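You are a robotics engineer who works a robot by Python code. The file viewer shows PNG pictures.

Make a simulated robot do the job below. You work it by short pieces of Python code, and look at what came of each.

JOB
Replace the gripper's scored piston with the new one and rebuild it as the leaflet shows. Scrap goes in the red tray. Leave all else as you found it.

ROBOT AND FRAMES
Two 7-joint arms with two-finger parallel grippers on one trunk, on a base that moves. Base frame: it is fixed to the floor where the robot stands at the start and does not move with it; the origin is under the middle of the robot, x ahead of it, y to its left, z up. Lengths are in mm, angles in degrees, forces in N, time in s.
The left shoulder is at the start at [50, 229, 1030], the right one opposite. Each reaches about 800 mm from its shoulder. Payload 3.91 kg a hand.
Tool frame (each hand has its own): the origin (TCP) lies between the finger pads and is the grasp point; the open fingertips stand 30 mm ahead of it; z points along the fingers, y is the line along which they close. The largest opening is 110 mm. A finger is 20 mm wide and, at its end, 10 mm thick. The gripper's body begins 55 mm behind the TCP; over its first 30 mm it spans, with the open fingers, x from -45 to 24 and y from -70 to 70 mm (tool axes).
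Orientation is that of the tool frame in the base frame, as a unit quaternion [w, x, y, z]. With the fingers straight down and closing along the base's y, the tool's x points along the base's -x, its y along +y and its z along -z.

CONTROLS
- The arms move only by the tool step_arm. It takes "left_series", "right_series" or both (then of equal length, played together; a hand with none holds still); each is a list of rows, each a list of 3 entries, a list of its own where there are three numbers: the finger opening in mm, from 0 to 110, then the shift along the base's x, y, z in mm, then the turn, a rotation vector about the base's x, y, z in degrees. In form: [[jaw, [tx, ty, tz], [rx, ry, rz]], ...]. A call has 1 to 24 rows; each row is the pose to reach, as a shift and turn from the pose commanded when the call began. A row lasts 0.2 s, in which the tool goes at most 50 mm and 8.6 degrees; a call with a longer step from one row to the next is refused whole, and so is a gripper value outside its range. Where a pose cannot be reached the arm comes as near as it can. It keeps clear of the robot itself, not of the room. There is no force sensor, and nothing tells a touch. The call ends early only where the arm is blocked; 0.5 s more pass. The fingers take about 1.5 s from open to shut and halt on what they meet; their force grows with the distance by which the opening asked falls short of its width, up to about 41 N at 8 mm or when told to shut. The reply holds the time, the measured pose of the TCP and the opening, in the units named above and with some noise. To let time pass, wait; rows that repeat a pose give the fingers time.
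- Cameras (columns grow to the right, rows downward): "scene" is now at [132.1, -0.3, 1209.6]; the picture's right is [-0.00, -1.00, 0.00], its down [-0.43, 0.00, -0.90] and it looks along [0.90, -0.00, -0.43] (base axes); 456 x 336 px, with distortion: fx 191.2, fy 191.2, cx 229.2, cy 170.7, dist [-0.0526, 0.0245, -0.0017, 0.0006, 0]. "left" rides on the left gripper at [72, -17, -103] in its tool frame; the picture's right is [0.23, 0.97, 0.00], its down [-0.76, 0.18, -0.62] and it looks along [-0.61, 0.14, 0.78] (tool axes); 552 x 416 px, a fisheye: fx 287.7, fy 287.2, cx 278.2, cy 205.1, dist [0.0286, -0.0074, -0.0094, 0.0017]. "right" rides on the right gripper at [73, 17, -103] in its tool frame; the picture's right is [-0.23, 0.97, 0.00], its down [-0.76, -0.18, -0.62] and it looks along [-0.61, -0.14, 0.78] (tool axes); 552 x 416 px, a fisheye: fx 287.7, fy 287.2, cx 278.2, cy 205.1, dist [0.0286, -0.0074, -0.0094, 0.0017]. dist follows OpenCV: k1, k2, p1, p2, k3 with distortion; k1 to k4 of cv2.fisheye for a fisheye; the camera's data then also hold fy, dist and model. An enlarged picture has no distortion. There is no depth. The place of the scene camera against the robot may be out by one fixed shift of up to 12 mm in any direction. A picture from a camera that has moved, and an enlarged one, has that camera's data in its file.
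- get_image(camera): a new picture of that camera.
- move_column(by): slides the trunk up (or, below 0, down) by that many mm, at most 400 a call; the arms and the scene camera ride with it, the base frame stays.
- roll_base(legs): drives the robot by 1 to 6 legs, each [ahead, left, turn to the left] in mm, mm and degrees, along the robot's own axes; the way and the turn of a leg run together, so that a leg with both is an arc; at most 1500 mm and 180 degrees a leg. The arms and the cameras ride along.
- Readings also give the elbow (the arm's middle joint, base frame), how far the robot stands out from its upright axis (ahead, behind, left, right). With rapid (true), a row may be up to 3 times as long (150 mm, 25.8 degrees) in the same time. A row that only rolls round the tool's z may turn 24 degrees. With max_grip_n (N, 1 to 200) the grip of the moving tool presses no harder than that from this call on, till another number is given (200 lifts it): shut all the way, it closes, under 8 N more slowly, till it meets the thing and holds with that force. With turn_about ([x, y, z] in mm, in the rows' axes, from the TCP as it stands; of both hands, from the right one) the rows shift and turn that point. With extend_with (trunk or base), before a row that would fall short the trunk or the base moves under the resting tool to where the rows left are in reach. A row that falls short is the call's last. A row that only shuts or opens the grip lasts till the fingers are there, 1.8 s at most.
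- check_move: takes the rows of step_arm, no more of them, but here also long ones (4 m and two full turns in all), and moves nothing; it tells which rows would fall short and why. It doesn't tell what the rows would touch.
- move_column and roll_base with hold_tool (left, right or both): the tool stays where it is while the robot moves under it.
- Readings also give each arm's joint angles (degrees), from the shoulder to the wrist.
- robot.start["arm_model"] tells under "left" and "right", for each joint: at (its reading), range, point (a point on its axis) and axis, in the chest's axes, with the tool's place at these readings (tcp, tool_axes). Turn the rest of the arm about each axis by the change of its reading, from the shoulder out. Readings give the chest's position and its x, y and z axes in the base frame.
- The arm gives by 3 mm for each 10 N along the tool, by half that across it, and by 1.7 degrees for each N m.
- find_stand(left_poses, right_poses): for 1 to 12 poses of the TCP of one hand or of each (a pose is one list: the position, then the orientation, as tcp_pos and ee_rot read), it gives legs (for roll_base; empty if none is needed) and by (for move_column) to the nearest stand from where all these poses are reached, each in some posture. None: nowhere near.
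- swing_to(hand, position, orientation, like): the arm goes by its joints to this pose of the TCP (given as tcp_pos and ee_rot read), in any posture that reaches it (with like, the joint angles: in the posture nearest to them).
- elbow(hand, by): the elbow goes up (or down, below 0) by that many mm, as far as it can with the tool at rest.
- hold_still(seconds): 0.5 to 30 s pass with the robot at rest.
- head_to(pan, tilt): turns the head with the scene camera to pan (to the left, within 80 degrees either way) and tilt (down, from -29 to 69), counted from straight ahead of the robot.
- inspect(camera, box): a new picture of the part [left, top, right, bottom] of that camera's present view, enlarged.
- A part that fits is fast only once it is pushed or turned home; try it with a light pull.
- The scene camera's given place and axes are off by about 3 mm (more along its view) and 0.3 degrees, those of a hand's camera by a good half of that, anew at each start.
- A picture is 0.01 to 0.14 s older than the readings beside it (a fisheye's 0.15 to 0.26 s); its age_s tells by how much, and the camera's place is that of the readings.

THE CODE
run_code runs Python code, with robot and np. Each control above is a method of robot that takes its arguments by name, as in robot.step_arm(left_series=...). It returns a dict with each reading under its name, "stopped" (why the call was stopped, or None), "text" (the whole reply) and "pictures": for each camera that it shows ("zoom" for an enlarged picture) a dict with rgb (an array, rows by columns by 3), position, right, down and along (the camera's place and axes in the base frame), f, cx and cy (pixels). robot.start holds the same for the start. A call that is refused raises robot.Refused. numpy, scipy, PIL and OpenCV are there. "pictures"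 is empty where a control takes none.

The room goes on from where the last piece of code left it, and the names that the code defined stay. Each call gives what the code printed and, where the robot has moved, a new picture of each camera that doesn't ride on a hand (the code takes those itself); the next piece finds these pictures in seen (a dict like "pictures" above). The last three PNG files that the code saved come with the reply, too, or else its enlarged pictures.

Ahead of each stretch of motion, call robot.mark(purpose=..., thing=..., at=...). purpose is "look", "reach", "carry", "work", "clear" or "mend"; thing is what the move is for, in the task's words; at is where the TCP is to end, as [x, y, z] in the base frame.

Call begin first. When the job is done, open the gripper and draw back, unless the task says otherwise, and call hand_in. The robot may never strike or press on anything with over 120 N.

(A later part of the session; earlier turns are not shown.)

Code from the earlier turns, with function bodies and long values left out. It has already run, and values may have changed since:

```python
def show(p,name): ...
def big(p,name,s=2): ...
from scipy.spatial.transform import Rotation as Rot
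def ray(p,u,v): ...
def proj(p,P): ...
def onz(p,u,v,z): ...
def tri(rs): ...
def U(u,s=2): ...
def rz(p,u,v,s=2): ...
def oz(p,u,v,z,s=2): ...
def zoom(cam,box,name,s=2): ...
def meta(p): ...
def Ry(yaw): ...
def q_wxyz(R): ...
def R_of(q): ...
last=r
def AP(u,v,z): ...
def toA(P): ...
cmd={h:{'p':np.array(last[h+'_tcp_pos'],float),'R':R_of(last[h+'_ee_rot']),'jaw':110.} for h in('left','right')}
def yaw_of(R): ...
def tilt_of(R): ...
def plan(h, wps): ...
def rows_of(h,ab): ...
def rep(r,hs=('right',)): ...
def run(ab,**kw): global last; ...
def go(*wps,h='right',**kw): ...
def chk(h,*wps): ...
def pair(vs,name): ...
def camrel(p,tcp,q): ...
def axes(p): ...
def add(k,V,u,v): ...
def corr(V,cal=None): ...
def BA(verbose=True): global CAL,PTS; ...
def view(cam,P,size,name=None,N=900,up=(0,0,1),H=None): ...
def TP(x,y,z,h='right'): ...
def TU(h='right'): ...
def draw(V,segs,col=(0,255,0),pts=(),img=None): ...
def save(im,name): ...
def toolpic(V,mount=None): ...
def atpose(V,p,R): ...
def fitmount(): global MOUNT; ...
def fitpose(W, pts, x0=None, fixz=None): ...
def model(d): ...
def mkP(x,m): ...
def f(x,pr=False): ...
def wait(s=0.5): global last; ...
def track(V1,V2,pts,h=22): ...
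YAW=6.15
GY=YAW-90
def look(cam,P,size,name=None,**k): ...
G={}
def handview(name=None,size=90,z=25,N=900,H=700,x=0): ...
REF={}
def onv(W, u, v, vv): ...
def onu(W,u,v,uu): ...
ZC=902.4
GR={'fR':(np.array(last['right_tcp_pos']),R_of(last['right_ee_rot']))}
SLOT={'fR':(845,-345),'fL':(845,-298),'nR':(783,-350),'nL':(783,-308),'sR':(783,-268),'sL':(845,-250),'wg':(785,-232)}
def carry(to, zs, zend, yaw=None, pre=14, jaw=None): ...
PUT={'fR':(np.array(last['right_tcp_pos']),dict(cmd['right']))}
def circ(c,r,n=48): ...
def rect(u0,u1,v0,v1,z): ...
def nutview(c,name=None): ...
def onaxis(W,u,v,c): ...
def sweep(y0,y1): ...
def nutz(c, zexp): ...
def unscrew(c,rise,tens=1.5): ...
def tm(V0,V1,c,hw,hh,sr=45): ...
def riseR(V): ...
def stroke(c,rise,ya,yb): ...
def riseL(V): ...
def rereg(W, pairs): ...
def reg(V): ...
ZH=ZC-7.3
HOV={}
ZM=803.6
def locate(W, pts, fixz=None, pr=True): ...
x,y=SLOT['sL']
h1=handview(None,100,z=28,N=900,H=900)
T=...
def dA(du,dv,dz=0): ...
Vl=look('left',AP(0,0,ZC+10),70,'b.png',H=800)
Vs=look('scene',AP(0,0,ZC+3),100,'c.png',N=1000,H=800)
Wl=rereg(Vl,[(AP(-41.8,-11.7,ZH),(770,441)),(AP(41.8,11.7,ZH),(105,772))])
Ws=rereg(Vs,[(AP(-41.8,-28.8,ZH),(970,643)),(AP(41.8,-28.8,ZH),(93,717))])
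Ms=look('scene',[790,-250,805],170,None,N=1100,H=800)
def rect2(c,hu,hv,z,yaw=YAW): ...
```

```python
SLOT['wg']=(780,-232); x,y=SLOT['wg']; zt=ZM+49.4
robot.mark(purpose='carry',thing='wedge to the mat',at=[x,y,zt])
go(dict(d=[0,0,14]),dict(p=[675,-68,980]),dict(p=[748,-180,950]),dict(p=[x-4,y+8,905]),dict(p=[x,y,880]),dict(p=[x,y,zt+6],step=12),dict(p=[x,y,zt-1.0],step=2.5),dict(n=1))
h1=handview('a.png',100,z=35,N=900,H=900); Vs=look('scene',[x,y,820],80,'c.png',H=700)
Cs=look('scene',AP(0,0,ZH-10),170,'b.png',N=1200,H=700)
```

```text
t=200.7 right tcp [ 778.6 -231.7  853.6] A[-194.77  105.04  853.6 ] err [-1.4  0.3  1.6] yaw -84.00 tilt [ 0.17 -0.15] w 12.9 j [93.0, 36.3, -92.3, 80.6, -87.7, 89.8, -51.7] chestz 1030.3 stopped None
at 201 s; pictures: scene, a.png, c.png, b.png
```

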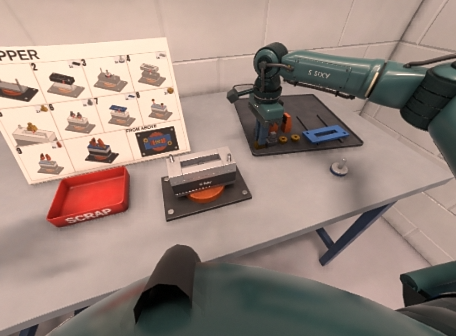

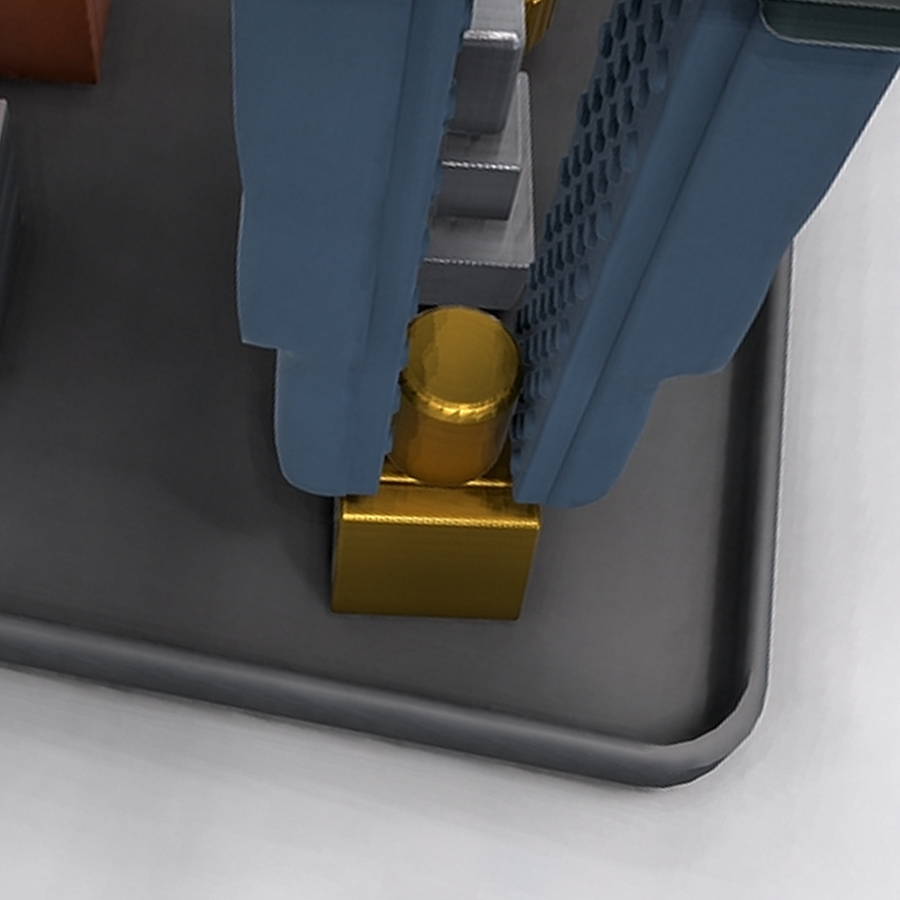

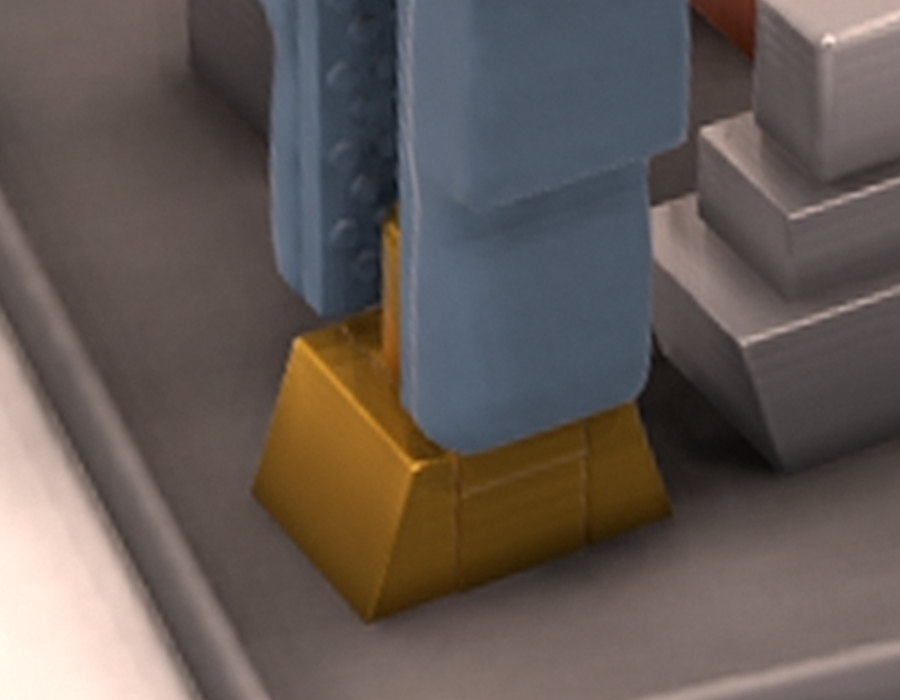

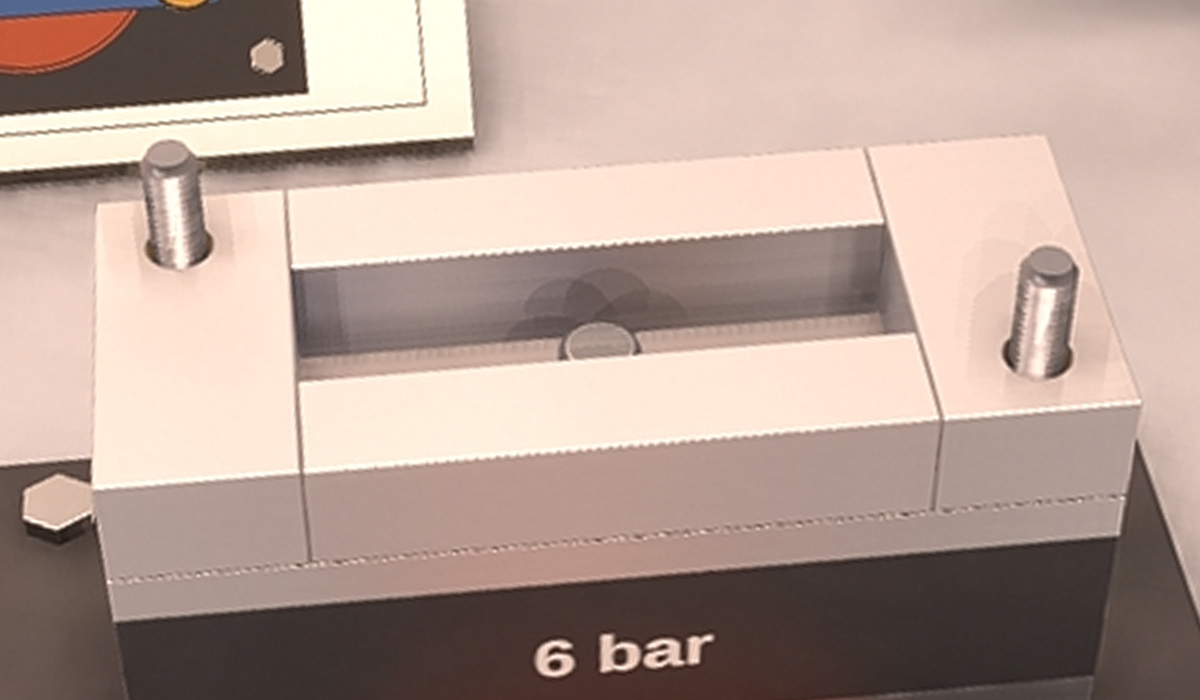

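```python
PUT['wg']=(np.array(last['right_tcp_pos']),dict(cmd['right']))
robot.mark(purpose='clear',thing='wedge',at=[x,y,885])
go(dict(jaw=26,d=[0,0,0.8]),dict(n=1),dict(p=[x,y,882]))
GY2=GY+0.3
G['hs']=AP(0.5,0.5,ZC+4)
robot.mark(purpose='reach',thing='grey housing',at=list(G['hs']))
go(dict(p=[x-15,y+25,925],jaw=50),dict(p=[695,-110,968],jaw=70,yaw=GY2),dict(p=G['hs']+[4,-8,58]),dict(p=G['hs']+[0,0,35]),dict(p=G['hs']+[0,0,8]),dict(p=G['hs']),dict(n=2))
h1=handview(None,130,z=15,N=1000,H=1000)
save(draw(h1,[rect(-70,70,-28.8,28.8,ZH),rect(-41.8,41.8,-11.7,11.7,ZH),circ(AP(0,0,ZC-16),5)]),'a.png')
Vs=look('scene',[x,y,820],80,'c.png',H=700)
```

```text
t=202.5 right tcp [ 779.3 -232.3  882.5] A[-195.45  105.67  882.5 ] err [-0.7 -0.3  0.5] yaw -84.00 tilt [ 0.01 -0.16] w 25.8 j [95.6, 36.3, -91.0, 80.4, -86.1, 93.0, -51.7] chestz 1030.2 stopped None
t=205.2 right tcp [654.2 -49.  905.8] A[  0.2    0.93 905.8 ] err [ 0.46 -0.25 -0.6 ] yaw -83.51 tilt [0. 0.] w 70.0 j [99.2, 18.9, -89.2, 99.2, -80.9, 92.4, -15.8] chestz 1032.3 stopped None
at 205 s; pictures: scene, a.png, c.png
```

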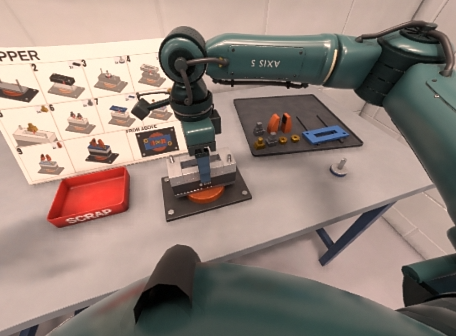

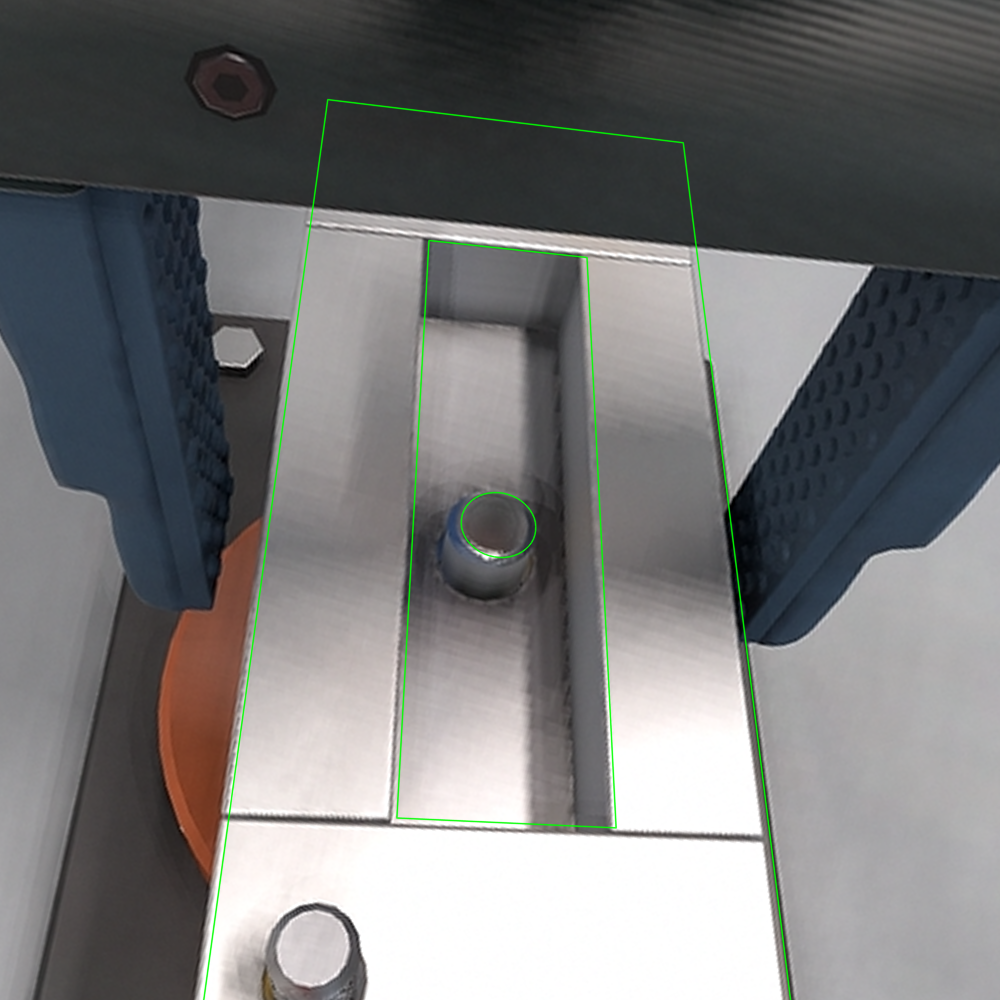

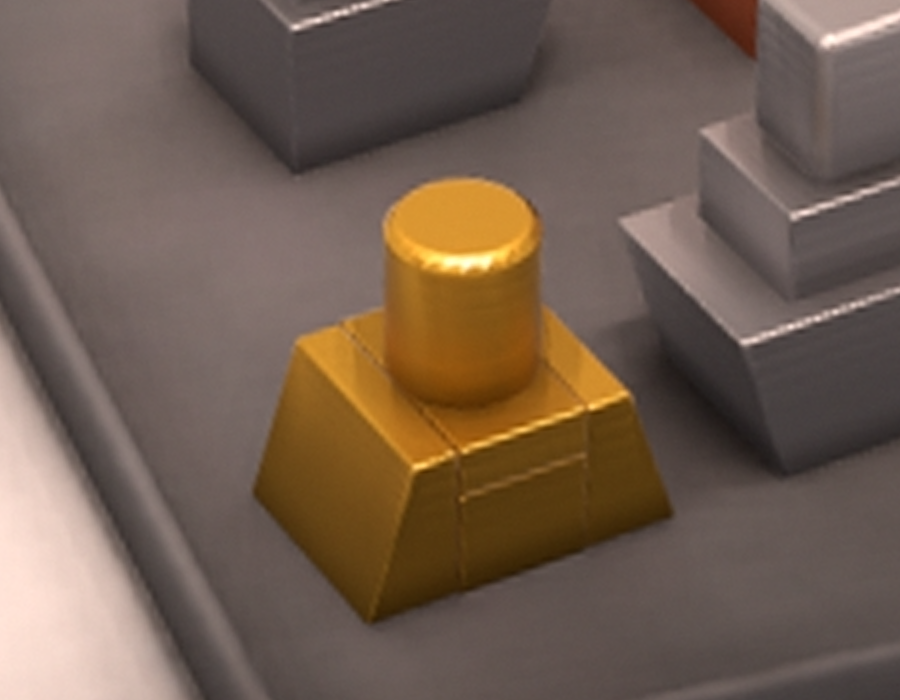

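```python
T,dy=locate(h1,[((41.8,28.8,-7.3),(222,817)),((41.8,-28.8,-7.3),(764,838)),((-41.8,-11.7,-7.3),(582,254)),((-41.8,11.7,-7.3),(424,238)),((-41.8,28.8,-7.3),(306,224)),((-41.8,-28.8,-7.3),(692,265)),((41.8,-11.7,-7.3),(612,830)),((41.8,11.7,-7.3),(391,821)),((58.15,18.04,9.5),(316,948))])
go(dict(d=dA(0,-np.clip(T[1],-1,1)),jaw=64),dict(jaw=0),dict(n=1))
REF['hs']=handview('a.png',130,z=15,N=1000,H=1000); GR['hs']=(np.array(last['right_tcp_pos']),R_of(last['right_ee_rot']),dict(cmd['right']))
robot.mark(purpose='work',thing='lift the housing off the studs',at=list(G['hs']+[0,0,52]))
go(dict(d=[0,0,9],step=3),dict(d=[0,0,14],step=7))
Vl=look('left',AP(0,0,ZC-20),130,'b.png',N=1000,H=800)
Ts=look('scene',AP(-95,-60,803),60,None,N=600,H=600); Tl=look('left',AP(-95,-60,803),60,None,N=600,H=600); pair([Ts,Tl],'c.png')
```

```text
TCP in assembly [-0.05  0.23  2.84] yaw off 0.21 cmd [0.5 0.5 4. ] res [ 0.1 -0.6  0.2 -0.4  0.   0.1 -0.1  0.  -0.3  0.2  0.4  0.3 -0.1 -0.2
 -0.  -0.3 -0.2  0.9]
t=206.6 right tcp [652.5 -48.6 906.4] A[  0.78  -0.72 906.4 ] err [-1.01  0.17  0.  ] yaw -83.51 tilt [0. 0.] w 58.0 j [99.3, 18.9, -89.2, 99.4, -80.9, 92.4, -15.6] chestz 1032.3 stopped None
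t=208.0 right tcp [654.1 -49.1 929.5] A[  0.11   0.82 929.5 ] err [ 0.59 -0.33  0.1 ] yaw -83.51 tilt [0. 0.] w 58.0 j [101.3, 18.7, -87.4, 98.3, -78.6, 94.6, -16.1] chestz 1032.3 stopped None
at 208 s; pictures: scene, a.png, b.png, c.png
```

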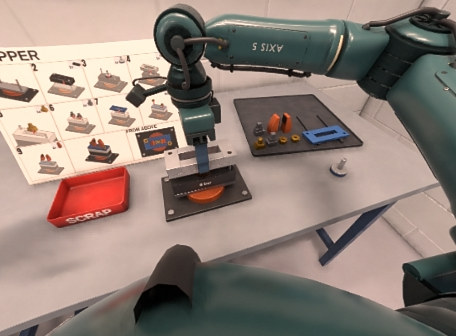

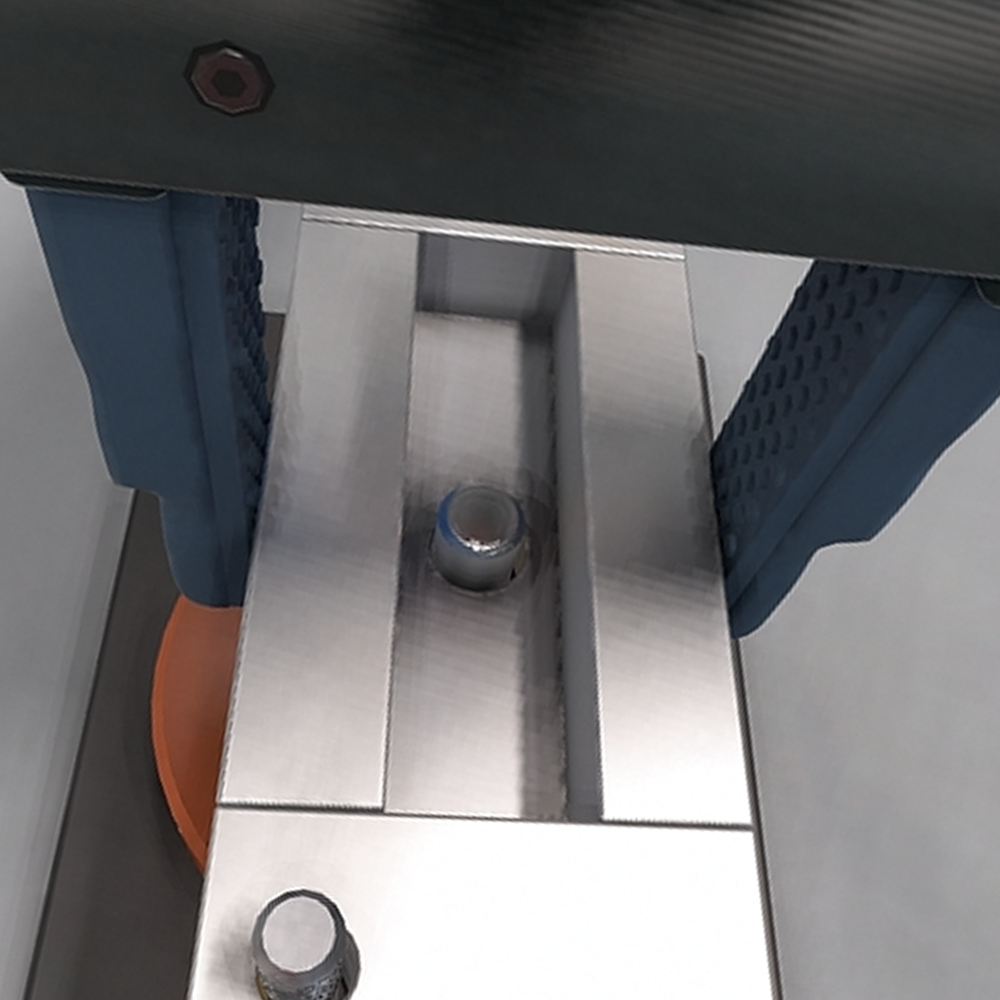

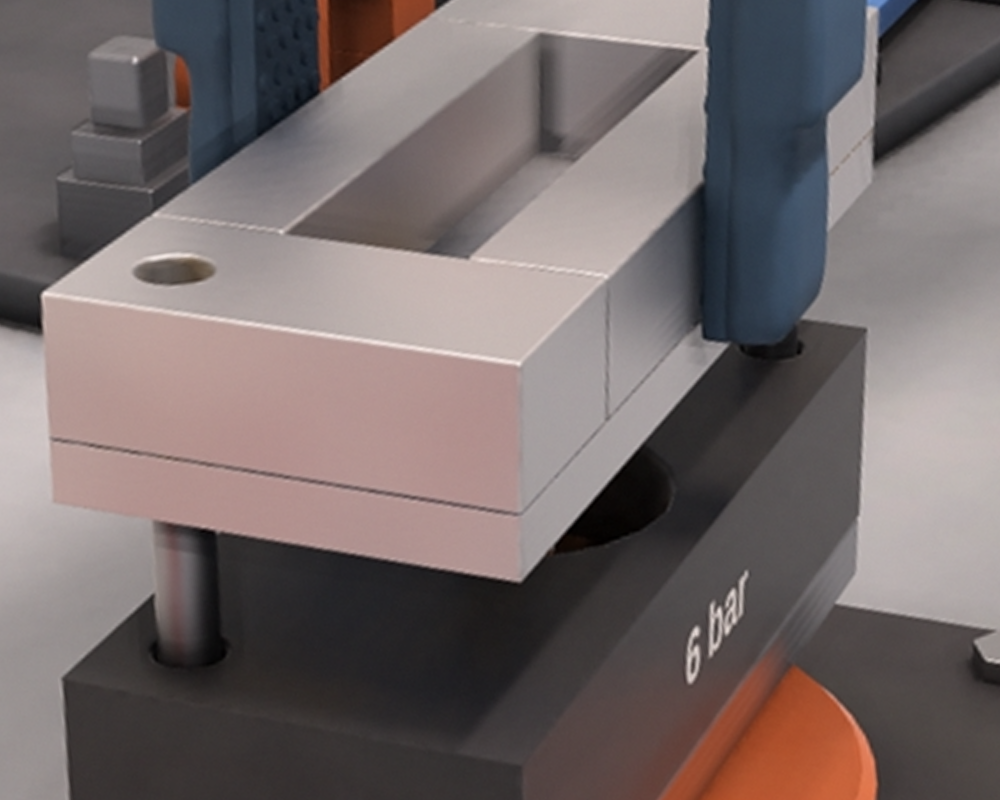

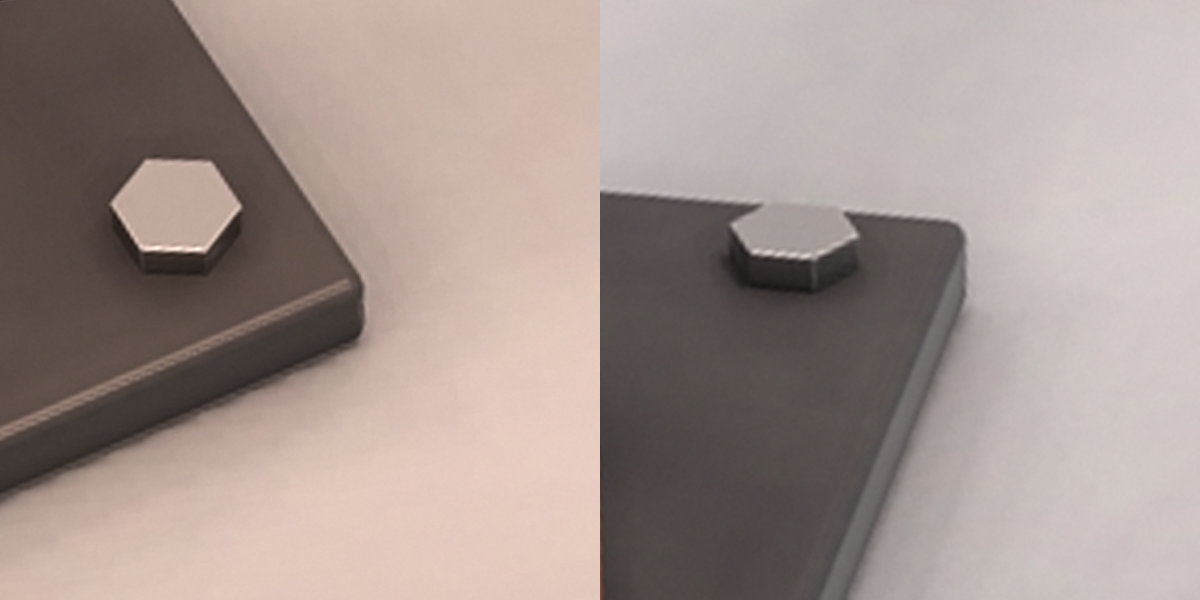

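```python
Wl=rereg(Vl,[(AP(-70,-28.8,ZC-34),(866,328)),(AP(70,28.8,ZC-34),(63,680)),(AP(70,-28.8,ZC-34),(522,765))]); Tl2=dict(Tl); Tl2['position']=Wl['position']
X,e=tri([ray(Ts,363,338),ray(Tl2,366,305)]); print('table',X,toA(X),e); ZT=float(np.clip(X[2],799,802))
go(dict(d=[0,0,24],step=8),dict(d=[0,0,8]),dict(n=1))
HOV['hs']=handview('a.png',150,z=35,N=1000,H=1000); HOVL=look('left',AP(0,0,ZC),130,'b.png',N=1000,H=800)
SLOT['hs']=(650,-268); x,y=SLOT['hs']; zt=ZT+37.5
robot.mark(purpose='carry',thing='housing to the bench',at=[x,y,zt])
go(dict(d=[0,0,10]),dict(p=[655,-80,978]),dict(p=[652,-225,965]),dict(p=[x,y+5,925]),dict(p=[x,y,880]),dict(p=[x,y,zt+8],step=18),dict(p=[x,y,zt-1.0],step=2.5),dict(n=1))
Vs=look('scene',[x,y,815],190,'c.png',N=1100,H=800)
```

```text
table [ 599.68 -155.47  798.54] [-99.81 -64.69 798.54] [0.29, 0.29]
t=209.2 right tcp [653.8 -47.9 961.4] A[  1.34   0.65 961.4 ] err [0.29 0.87 0.  ] yaw -83.51 tilt [0. 0.] w 58.0 j [104.0, 18.2, -85.1, 96.3, -75.8, 97.7, -16.7] chestz 1032.3 stopped None
t=212.8 right tcp [ 649.2 -268.3  836.3] A[-217.3   -27.54  836.3 ] err [-0.8 -0.3  0.8] yaw -83.51 tilt [0. 0.] w 58.0 j [89.9, 57.8, -90.7, 115.3, -90.6, 89.2, -38.8] chestz 1030.4 stopped None
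at 213 s; pictures: scene, a.png, b.png, c.png
```

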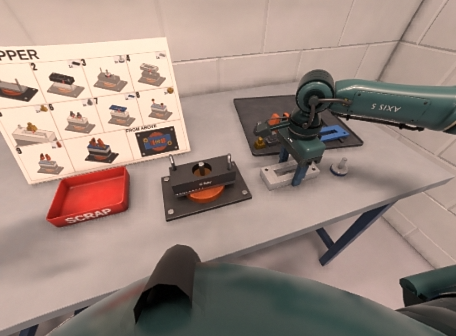

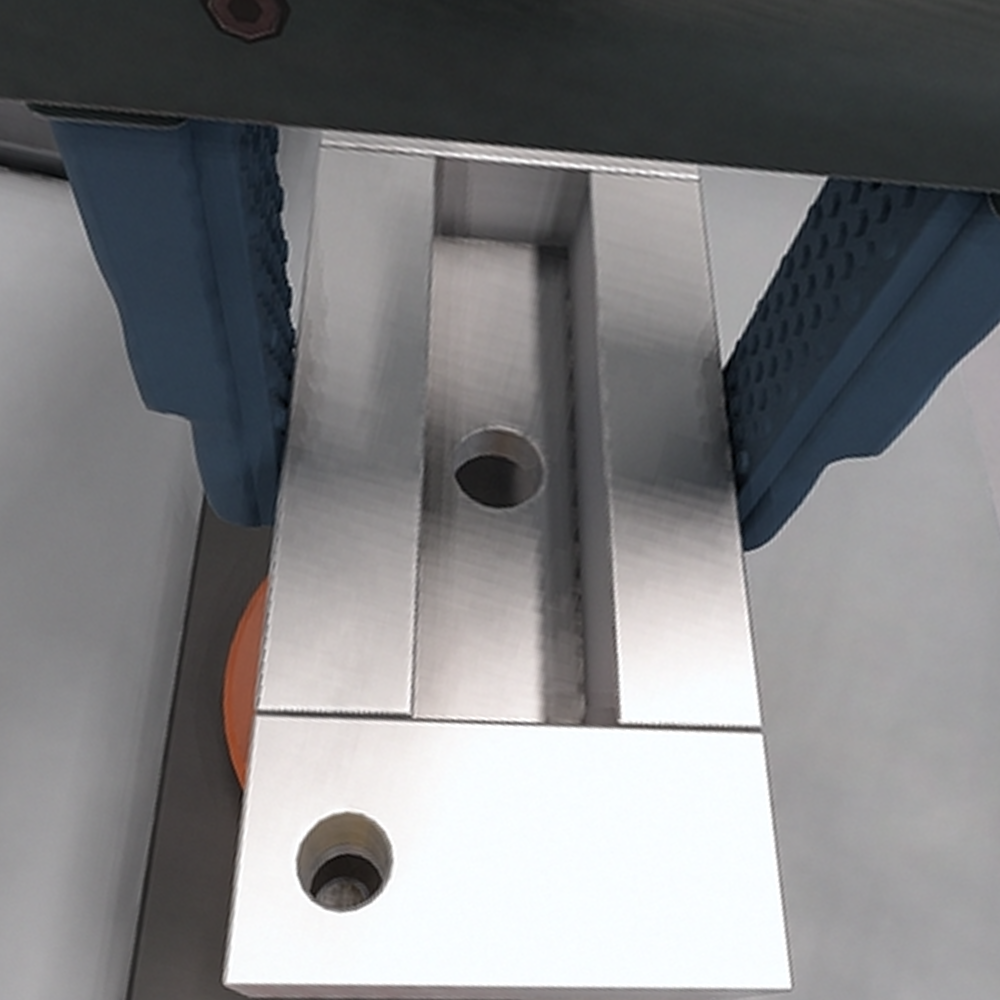

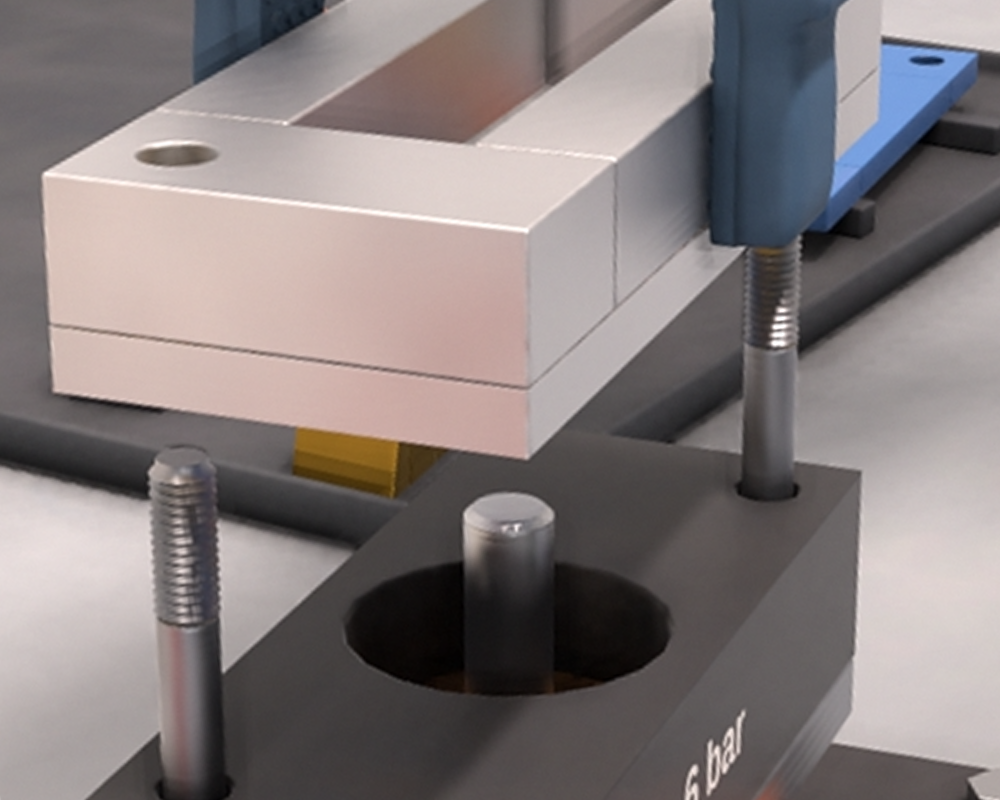

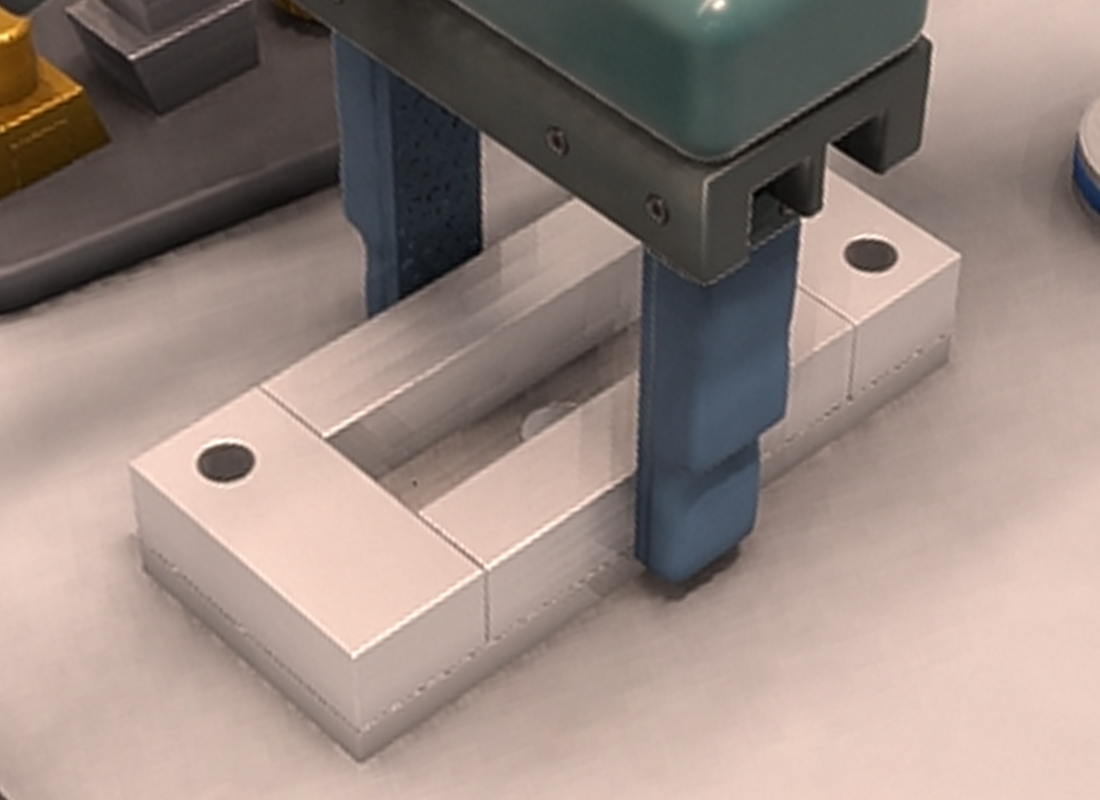

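```python
PUT['hs']=(np.array(last['right_tcp_pos']),dict(cmd['right']))
robot.mark(purpose='clear',thing='housing',at=[x,y,875])
go(dict(jaw=70,d=[0,0,0.5]),dict(n=1),dict(p=[x,y,872]))
G['po']=AP(0.5,0.3,ZC-0.5)
robot.mark(purpose='reach',thing='scored piston',at=list(G['po']))
go(dict(p=[x,y+20,920],jaw=45),dict(p=[653,-150,968],jaw=25),dict(p=G['po']+[0,-12,62]),dict(p=G['po']+[0,0,38]),dict(p=G['po']+[0,0,8]),dict(p=G['po']),dict(n=2))
h1=handview(None,120,z=28,N=1000,H=1000)
save(draw(h1,[rect(-70,70,-28.8,28.8,ZC-34),circ(AP(0,0,ZC-16),5),circ(AP(0,0,ZC-34),21.5)]),'a.png')
Vs=look('scene',[x,y,815],190,'c.png',N=1100,H=800); Vl=look('left',AP(0,0,ZC-25),70,'b.png',H=700)
```

```text
t=214.3 right tcp [ 648.7 -267.7  871.3] A[-216.65  -27.97  871.3 ] err [-1.3  0.3 -0.7] yaw -83.51 tilt [0. 0.] w 70.1 j [95.3, 57.7, -90.1, 115.2, -85.7, 92.7, -38.8] chestz 1028.8 stopped None
t=217.1 right tcp [652.2 -48.3 900.6] A[  1.11  -0.99 900.6 ] err [-1.34  0.47 -1.3 ] yaw -83.76 tilt [ 0.17 -0.15] w 24.8 j [98.6, 19.1, -89.1, 99.8, -81.6, 92.5, -15.3] chestz 1030.9 stopped None
at 217 s; pictures: scene, a.png, c.png, b.png
```

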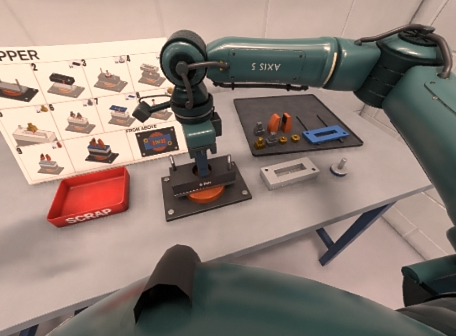

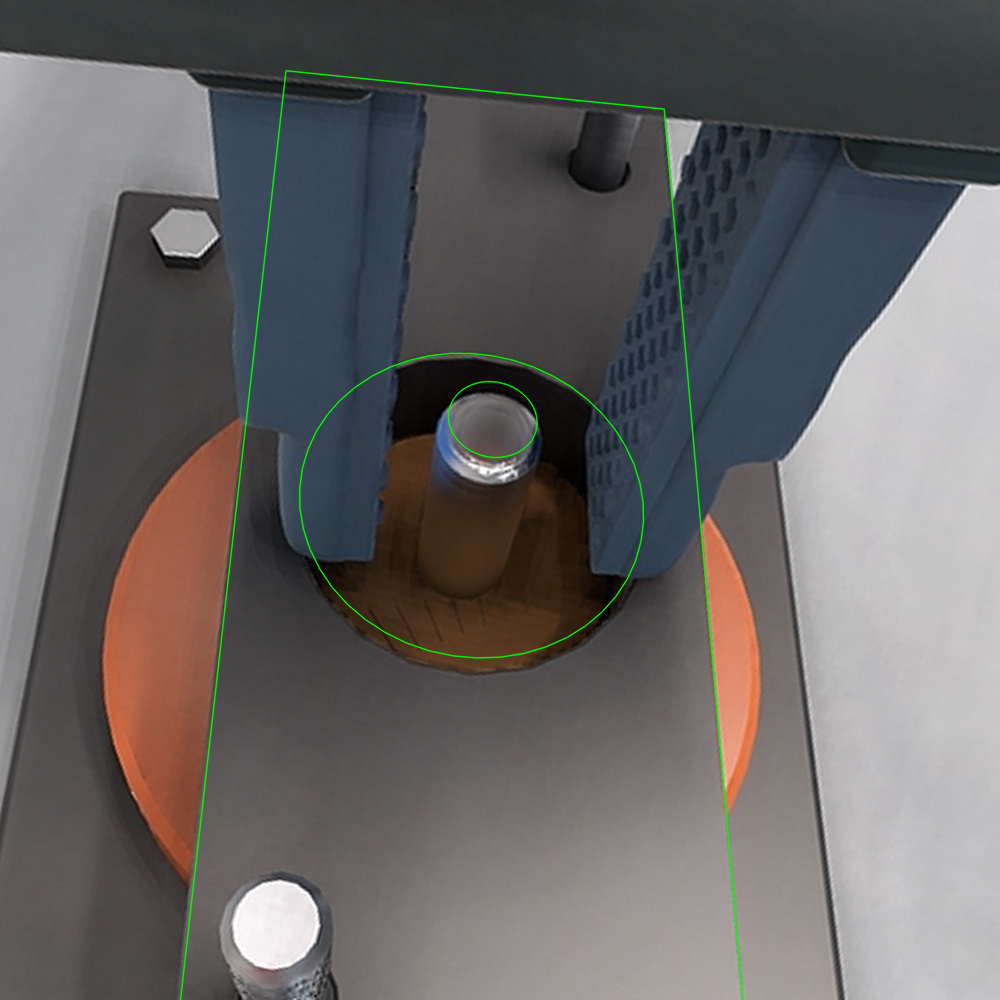

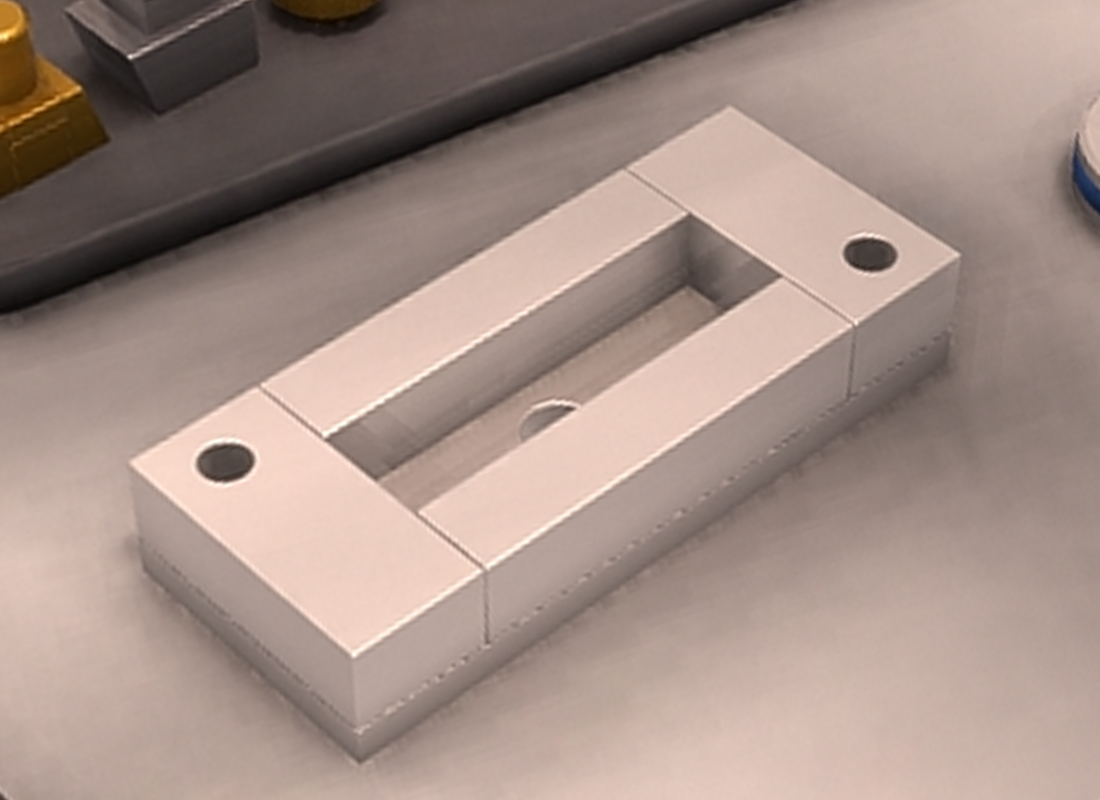

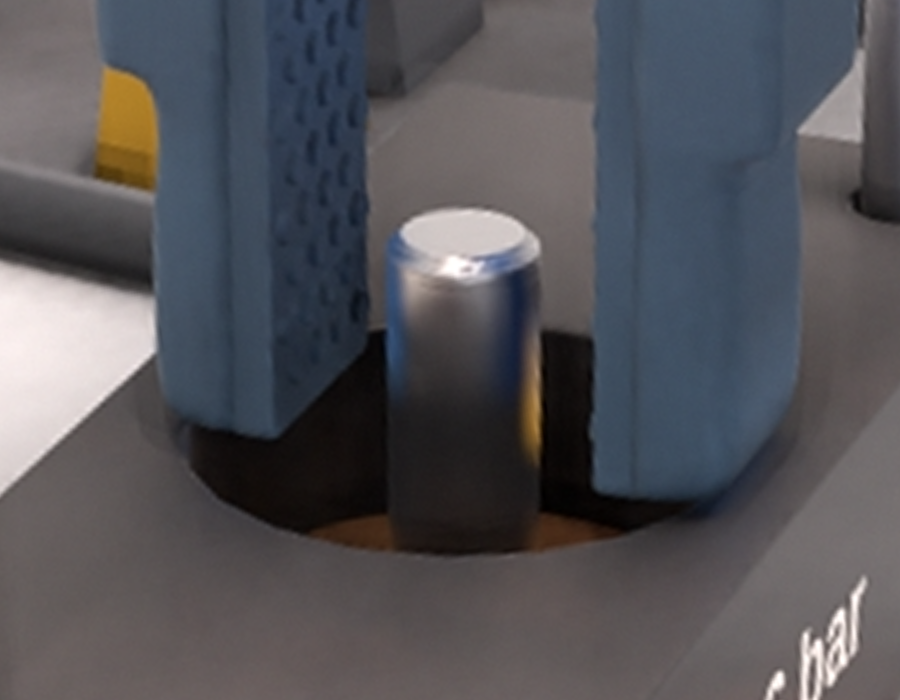

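```python
T,dy=locate(h1,[((0,0,-16),(492,426)),((58.15,18.04,9.5),(276,924)),((-58.15,-18.04,-34),(599,170))])
go(dict(d=dA(0,-np.clip(T[1],-1,1)),jaw=19),dict(jaw=0),dict(n=1))
REF['po']=handview('a.png',120,z=28,N=1000,H=1000); GR['po']=(np.array(last['right_tcp_pos']),R_of(last['right_ee_rot']),dict(cmd['right']))
robot.mark(purpose='work',thing='draw the scored piston out of the bore',at=list(G['po']+[0,0,40]))
go(dict(d=[0,0,9],step=3),dict(d=[0,0,28],step=7),dict(n=1))
HOV['po']=handview(None,120,z=50,N=1000,H=1000); HPl=look('left',AP(0,0,ZC-20),90,None,N=700,H=700); HPs=look('scene',AP(0,0,ZC-20),90,None,N=700,H=700)
pair([HPl,HPs],'b.png'); show(HOV['po'],'a.png')
Tr=look('scene',[690,200,815],240,'c.png',N=900,H=700)
```

```text
TCP in assembly [ 0.23 -1.02 -0.98] yaw off 0.43 cmd [ 0.5  0.3 -0.5] res [-0.1  0.3  0.  -0.1  0.1 -0.2]
t=218.1 right tcp [652.3 -49.3 900.8] A[  0.11  -0.99 900.8 ] err [-2.24 -0.64 -1.1 ] yaw -83.76 tilt [ 0.09 -0.24] w 11.0 j [98.6, 18.9, -89.1, 99.4, -81.5, 92.5, -15.5] chestz 1030.9 stopped None
t=220.0 right tcp [653.9 -47.5 939.7] A[  1.73   0.79 939.7 ] err [-0.64  1.16  0.8 ] yaw -83.76 tilt [ 0.09 -0.24] w 10.9 j [101.8, 18.4, -86.3, 97.5, -78.0, 96.0, -16.1] chestz 1030.9 stopped None
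at 220 s; pictures: scene, b.png, a.png, c.png
```

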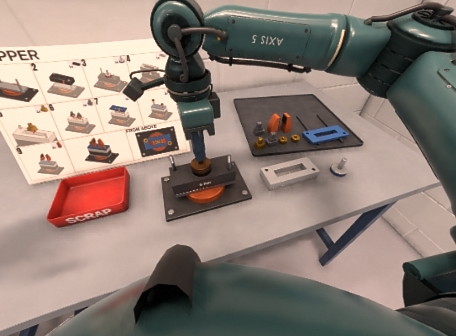

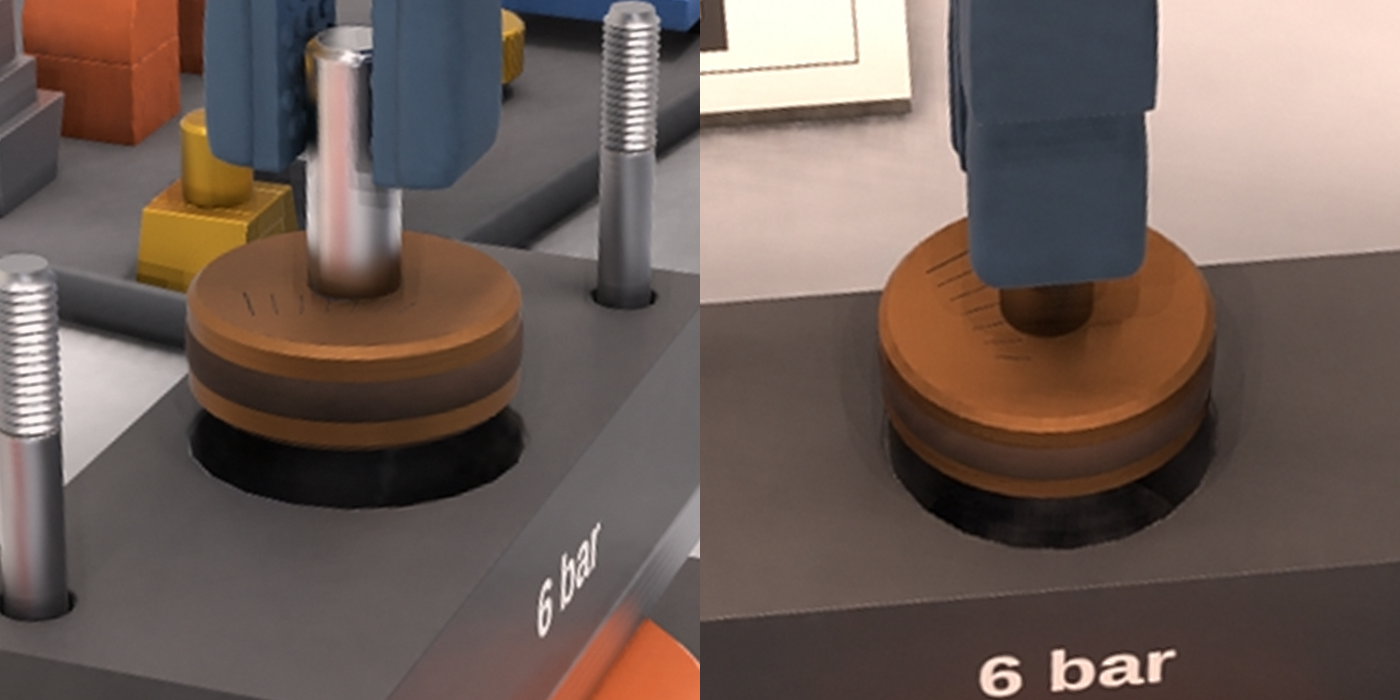

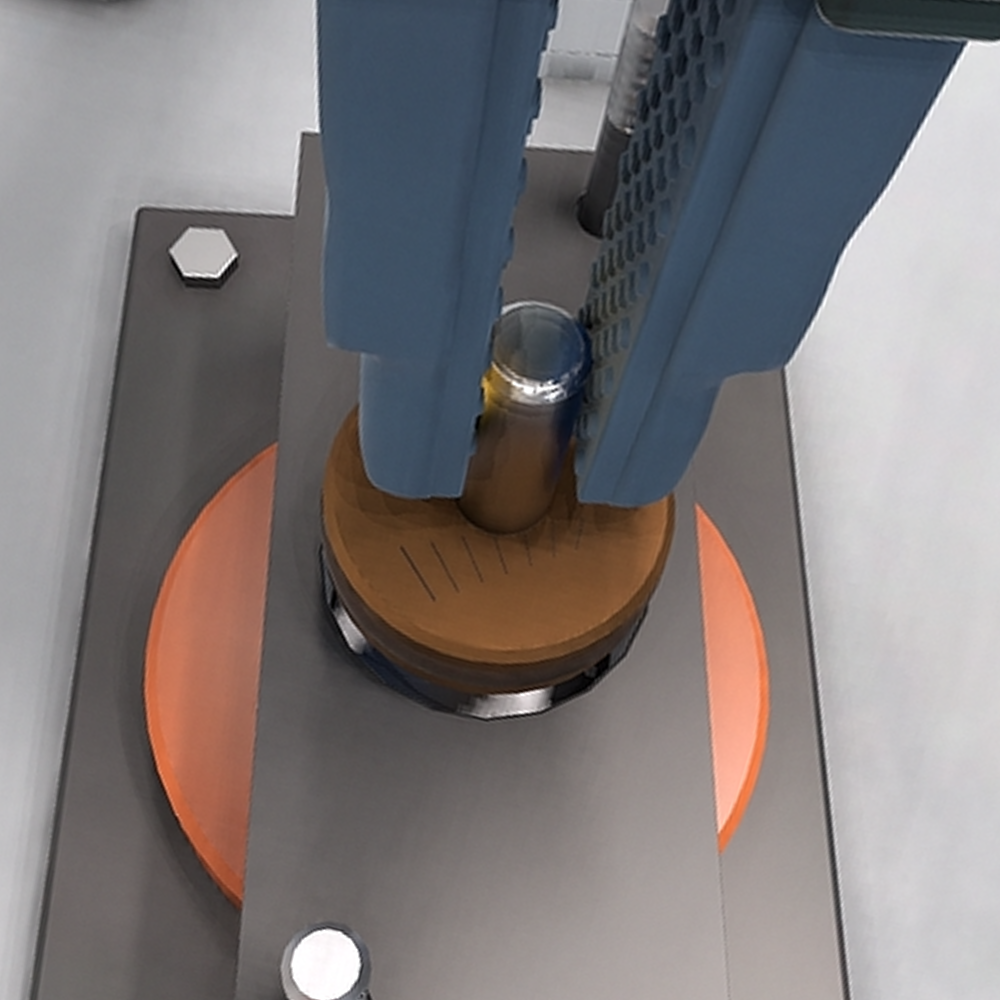

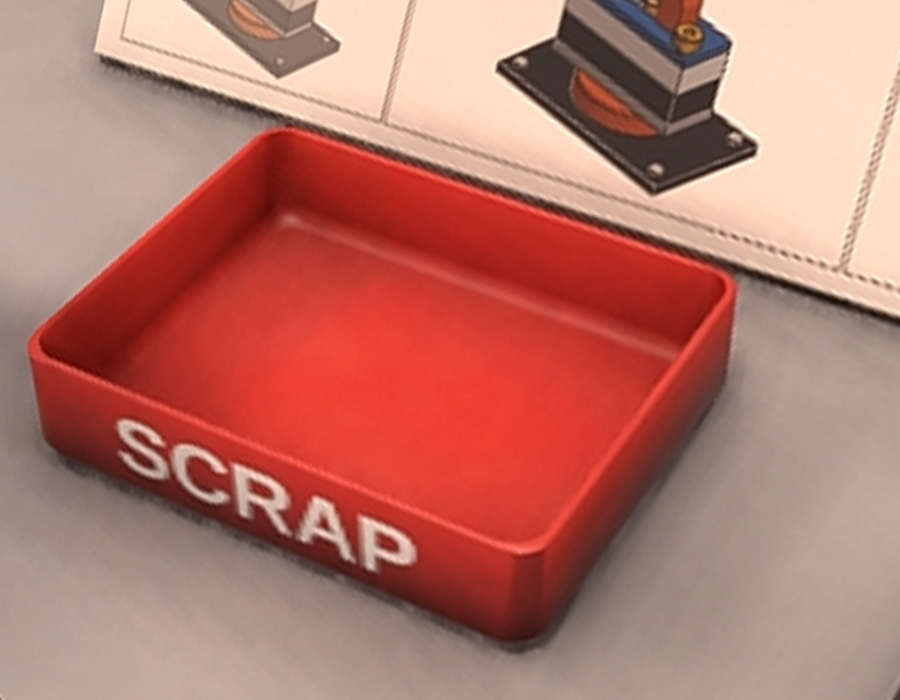

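```python
b=onz(Tr,530,645,799); t=onaxis(Tr,535,553,b); print(b,t)
cs=[onz(Tr,*uv,t[2]) for uv in((25,350),(540,560),(742,277),(272,122))]; print(cs,np.mean(cs,0))
chk('right',dict(d=[0,0,50]),dict(p=[665,120,985]),dict(p=[675,175,930]),dict(p=[675,178,862]))
```

```text
[628.28 131.55 799.  ] [628.47 131.25 830.36]
[array([611.58, 276.9 , 830.36]), array([627.3 , 129.09, 830.36]), array([745.19, 143.84, 830.36]), array([728.38, 292.12, 830.36])] [678.11 210.49 830.36]
11 right hand would fall short: row 9, 10, 11 (row 9: joint 2 at its end (1 is at the shoulder); short by 24.0 mm and 0.0 degrees; no clear posture reaches the last pose from here; it does with the base 100.0 mm ahead and 0.0 to the left; it does with the tool turned by [15.0, 2.0, 0.0] degrees about the base axes; with extend_with the robot looks for a place from which the rows are in reach)
at 220 s; pictures: scene
```

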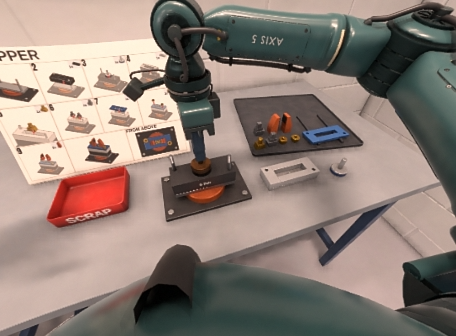

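```python
def Rt(tx,ty=0,yaw=None): return Rot.from_rotvec([tx,ty,0],degrees=True)*Ry(GY2 if yaw is None else yaw)
for p,tx,ty in(([660,163],0,0),([680,165],0,0),([700,168],0,0),([660,163],4,0),([680,165],4,0),([680,165],7,0),([670,164],6,0),([680,165],4,-4),([680,165],9,0)):
    R=Rt(tx,ty); P=np.array([*p,802])-R.apply([0,0,62])
    ab=plan('right',[dict(d=[0,0,50]),dict(p=[660,100,985]),dict(p=P+[0,0,60],R=R),dict(p=P)])
    print(p,tx,ty,robot.check_move(right_series=rows_of('right',ab))['text'][:170])
```

```text
[660, 163] 0 0 every row is in reach
[680, 165] 0 0 right hand would fall short: row 9, 10, 11 (row 9: joint 2 at its end (1 is at the shoulder); short by 11.0 mm and 0.0 degrees; no clear posture reaches the last pose fro
[700, 168] 0 0 right hand would fall short: row 9, 10, 11 (row 9: joint 2 at its end (1 is at the shoulder); short by 26.0 mm and 0.0 degrees; no clear posture reaches the last pose fro
[660, 163] 4 0 every row is in reach
[680, 165] 4 0 every row is in reach
[680, 165] 7 0 every row is in reach
[670, 164] 6 0 every row is in reach
[680, 165] 4 -4 every row is in reach
[680, 165] 9 0 every row is in reach
at 220 s; pictures: scene
```

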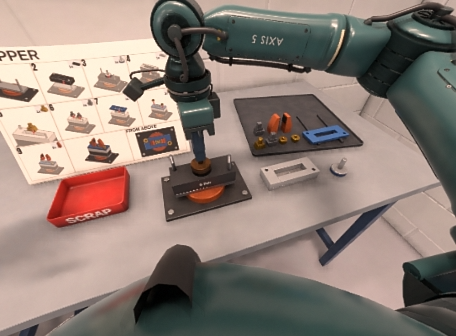

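```python
R=Rt(3); P=np.array([664,168,803.2])-R.apply([0,0,62])
w=[dict(d=[0,0,30]),dict(p=[654,-38,990]),dict(p=[660,95,985]),dict(p=P+[0,-10,75],R=R),dict(p=P+[0,0,40]),dict(p=P+[0,0,8],step=20),dict(p=P,step=3),dict(n=1)]
chk('right',*w)
robot.mark(purpose='carry',thing='scored piston to the red scrap tray',at=list(P))
go(*w)
Tr=look('scene',[664,168,815],150,'c.png',N=900,H=700); h1=handview('a.png',130,z=50)
```

```text
15 every row is in reach
t=223.1 right tcp [663.4 165.3 865.2] A[212.28  33.03 865.2 ] err [-0.6   0.54  0.08] yaw -83.67 tilt [0.01 2.76] w 10.9 j [96.1, -20.9, -93.1, 55.1, -81.7, 86.3, -20.6] chestz 1029.2 stopped None
at 223 s; pictures: scene, c.png, a.png
```

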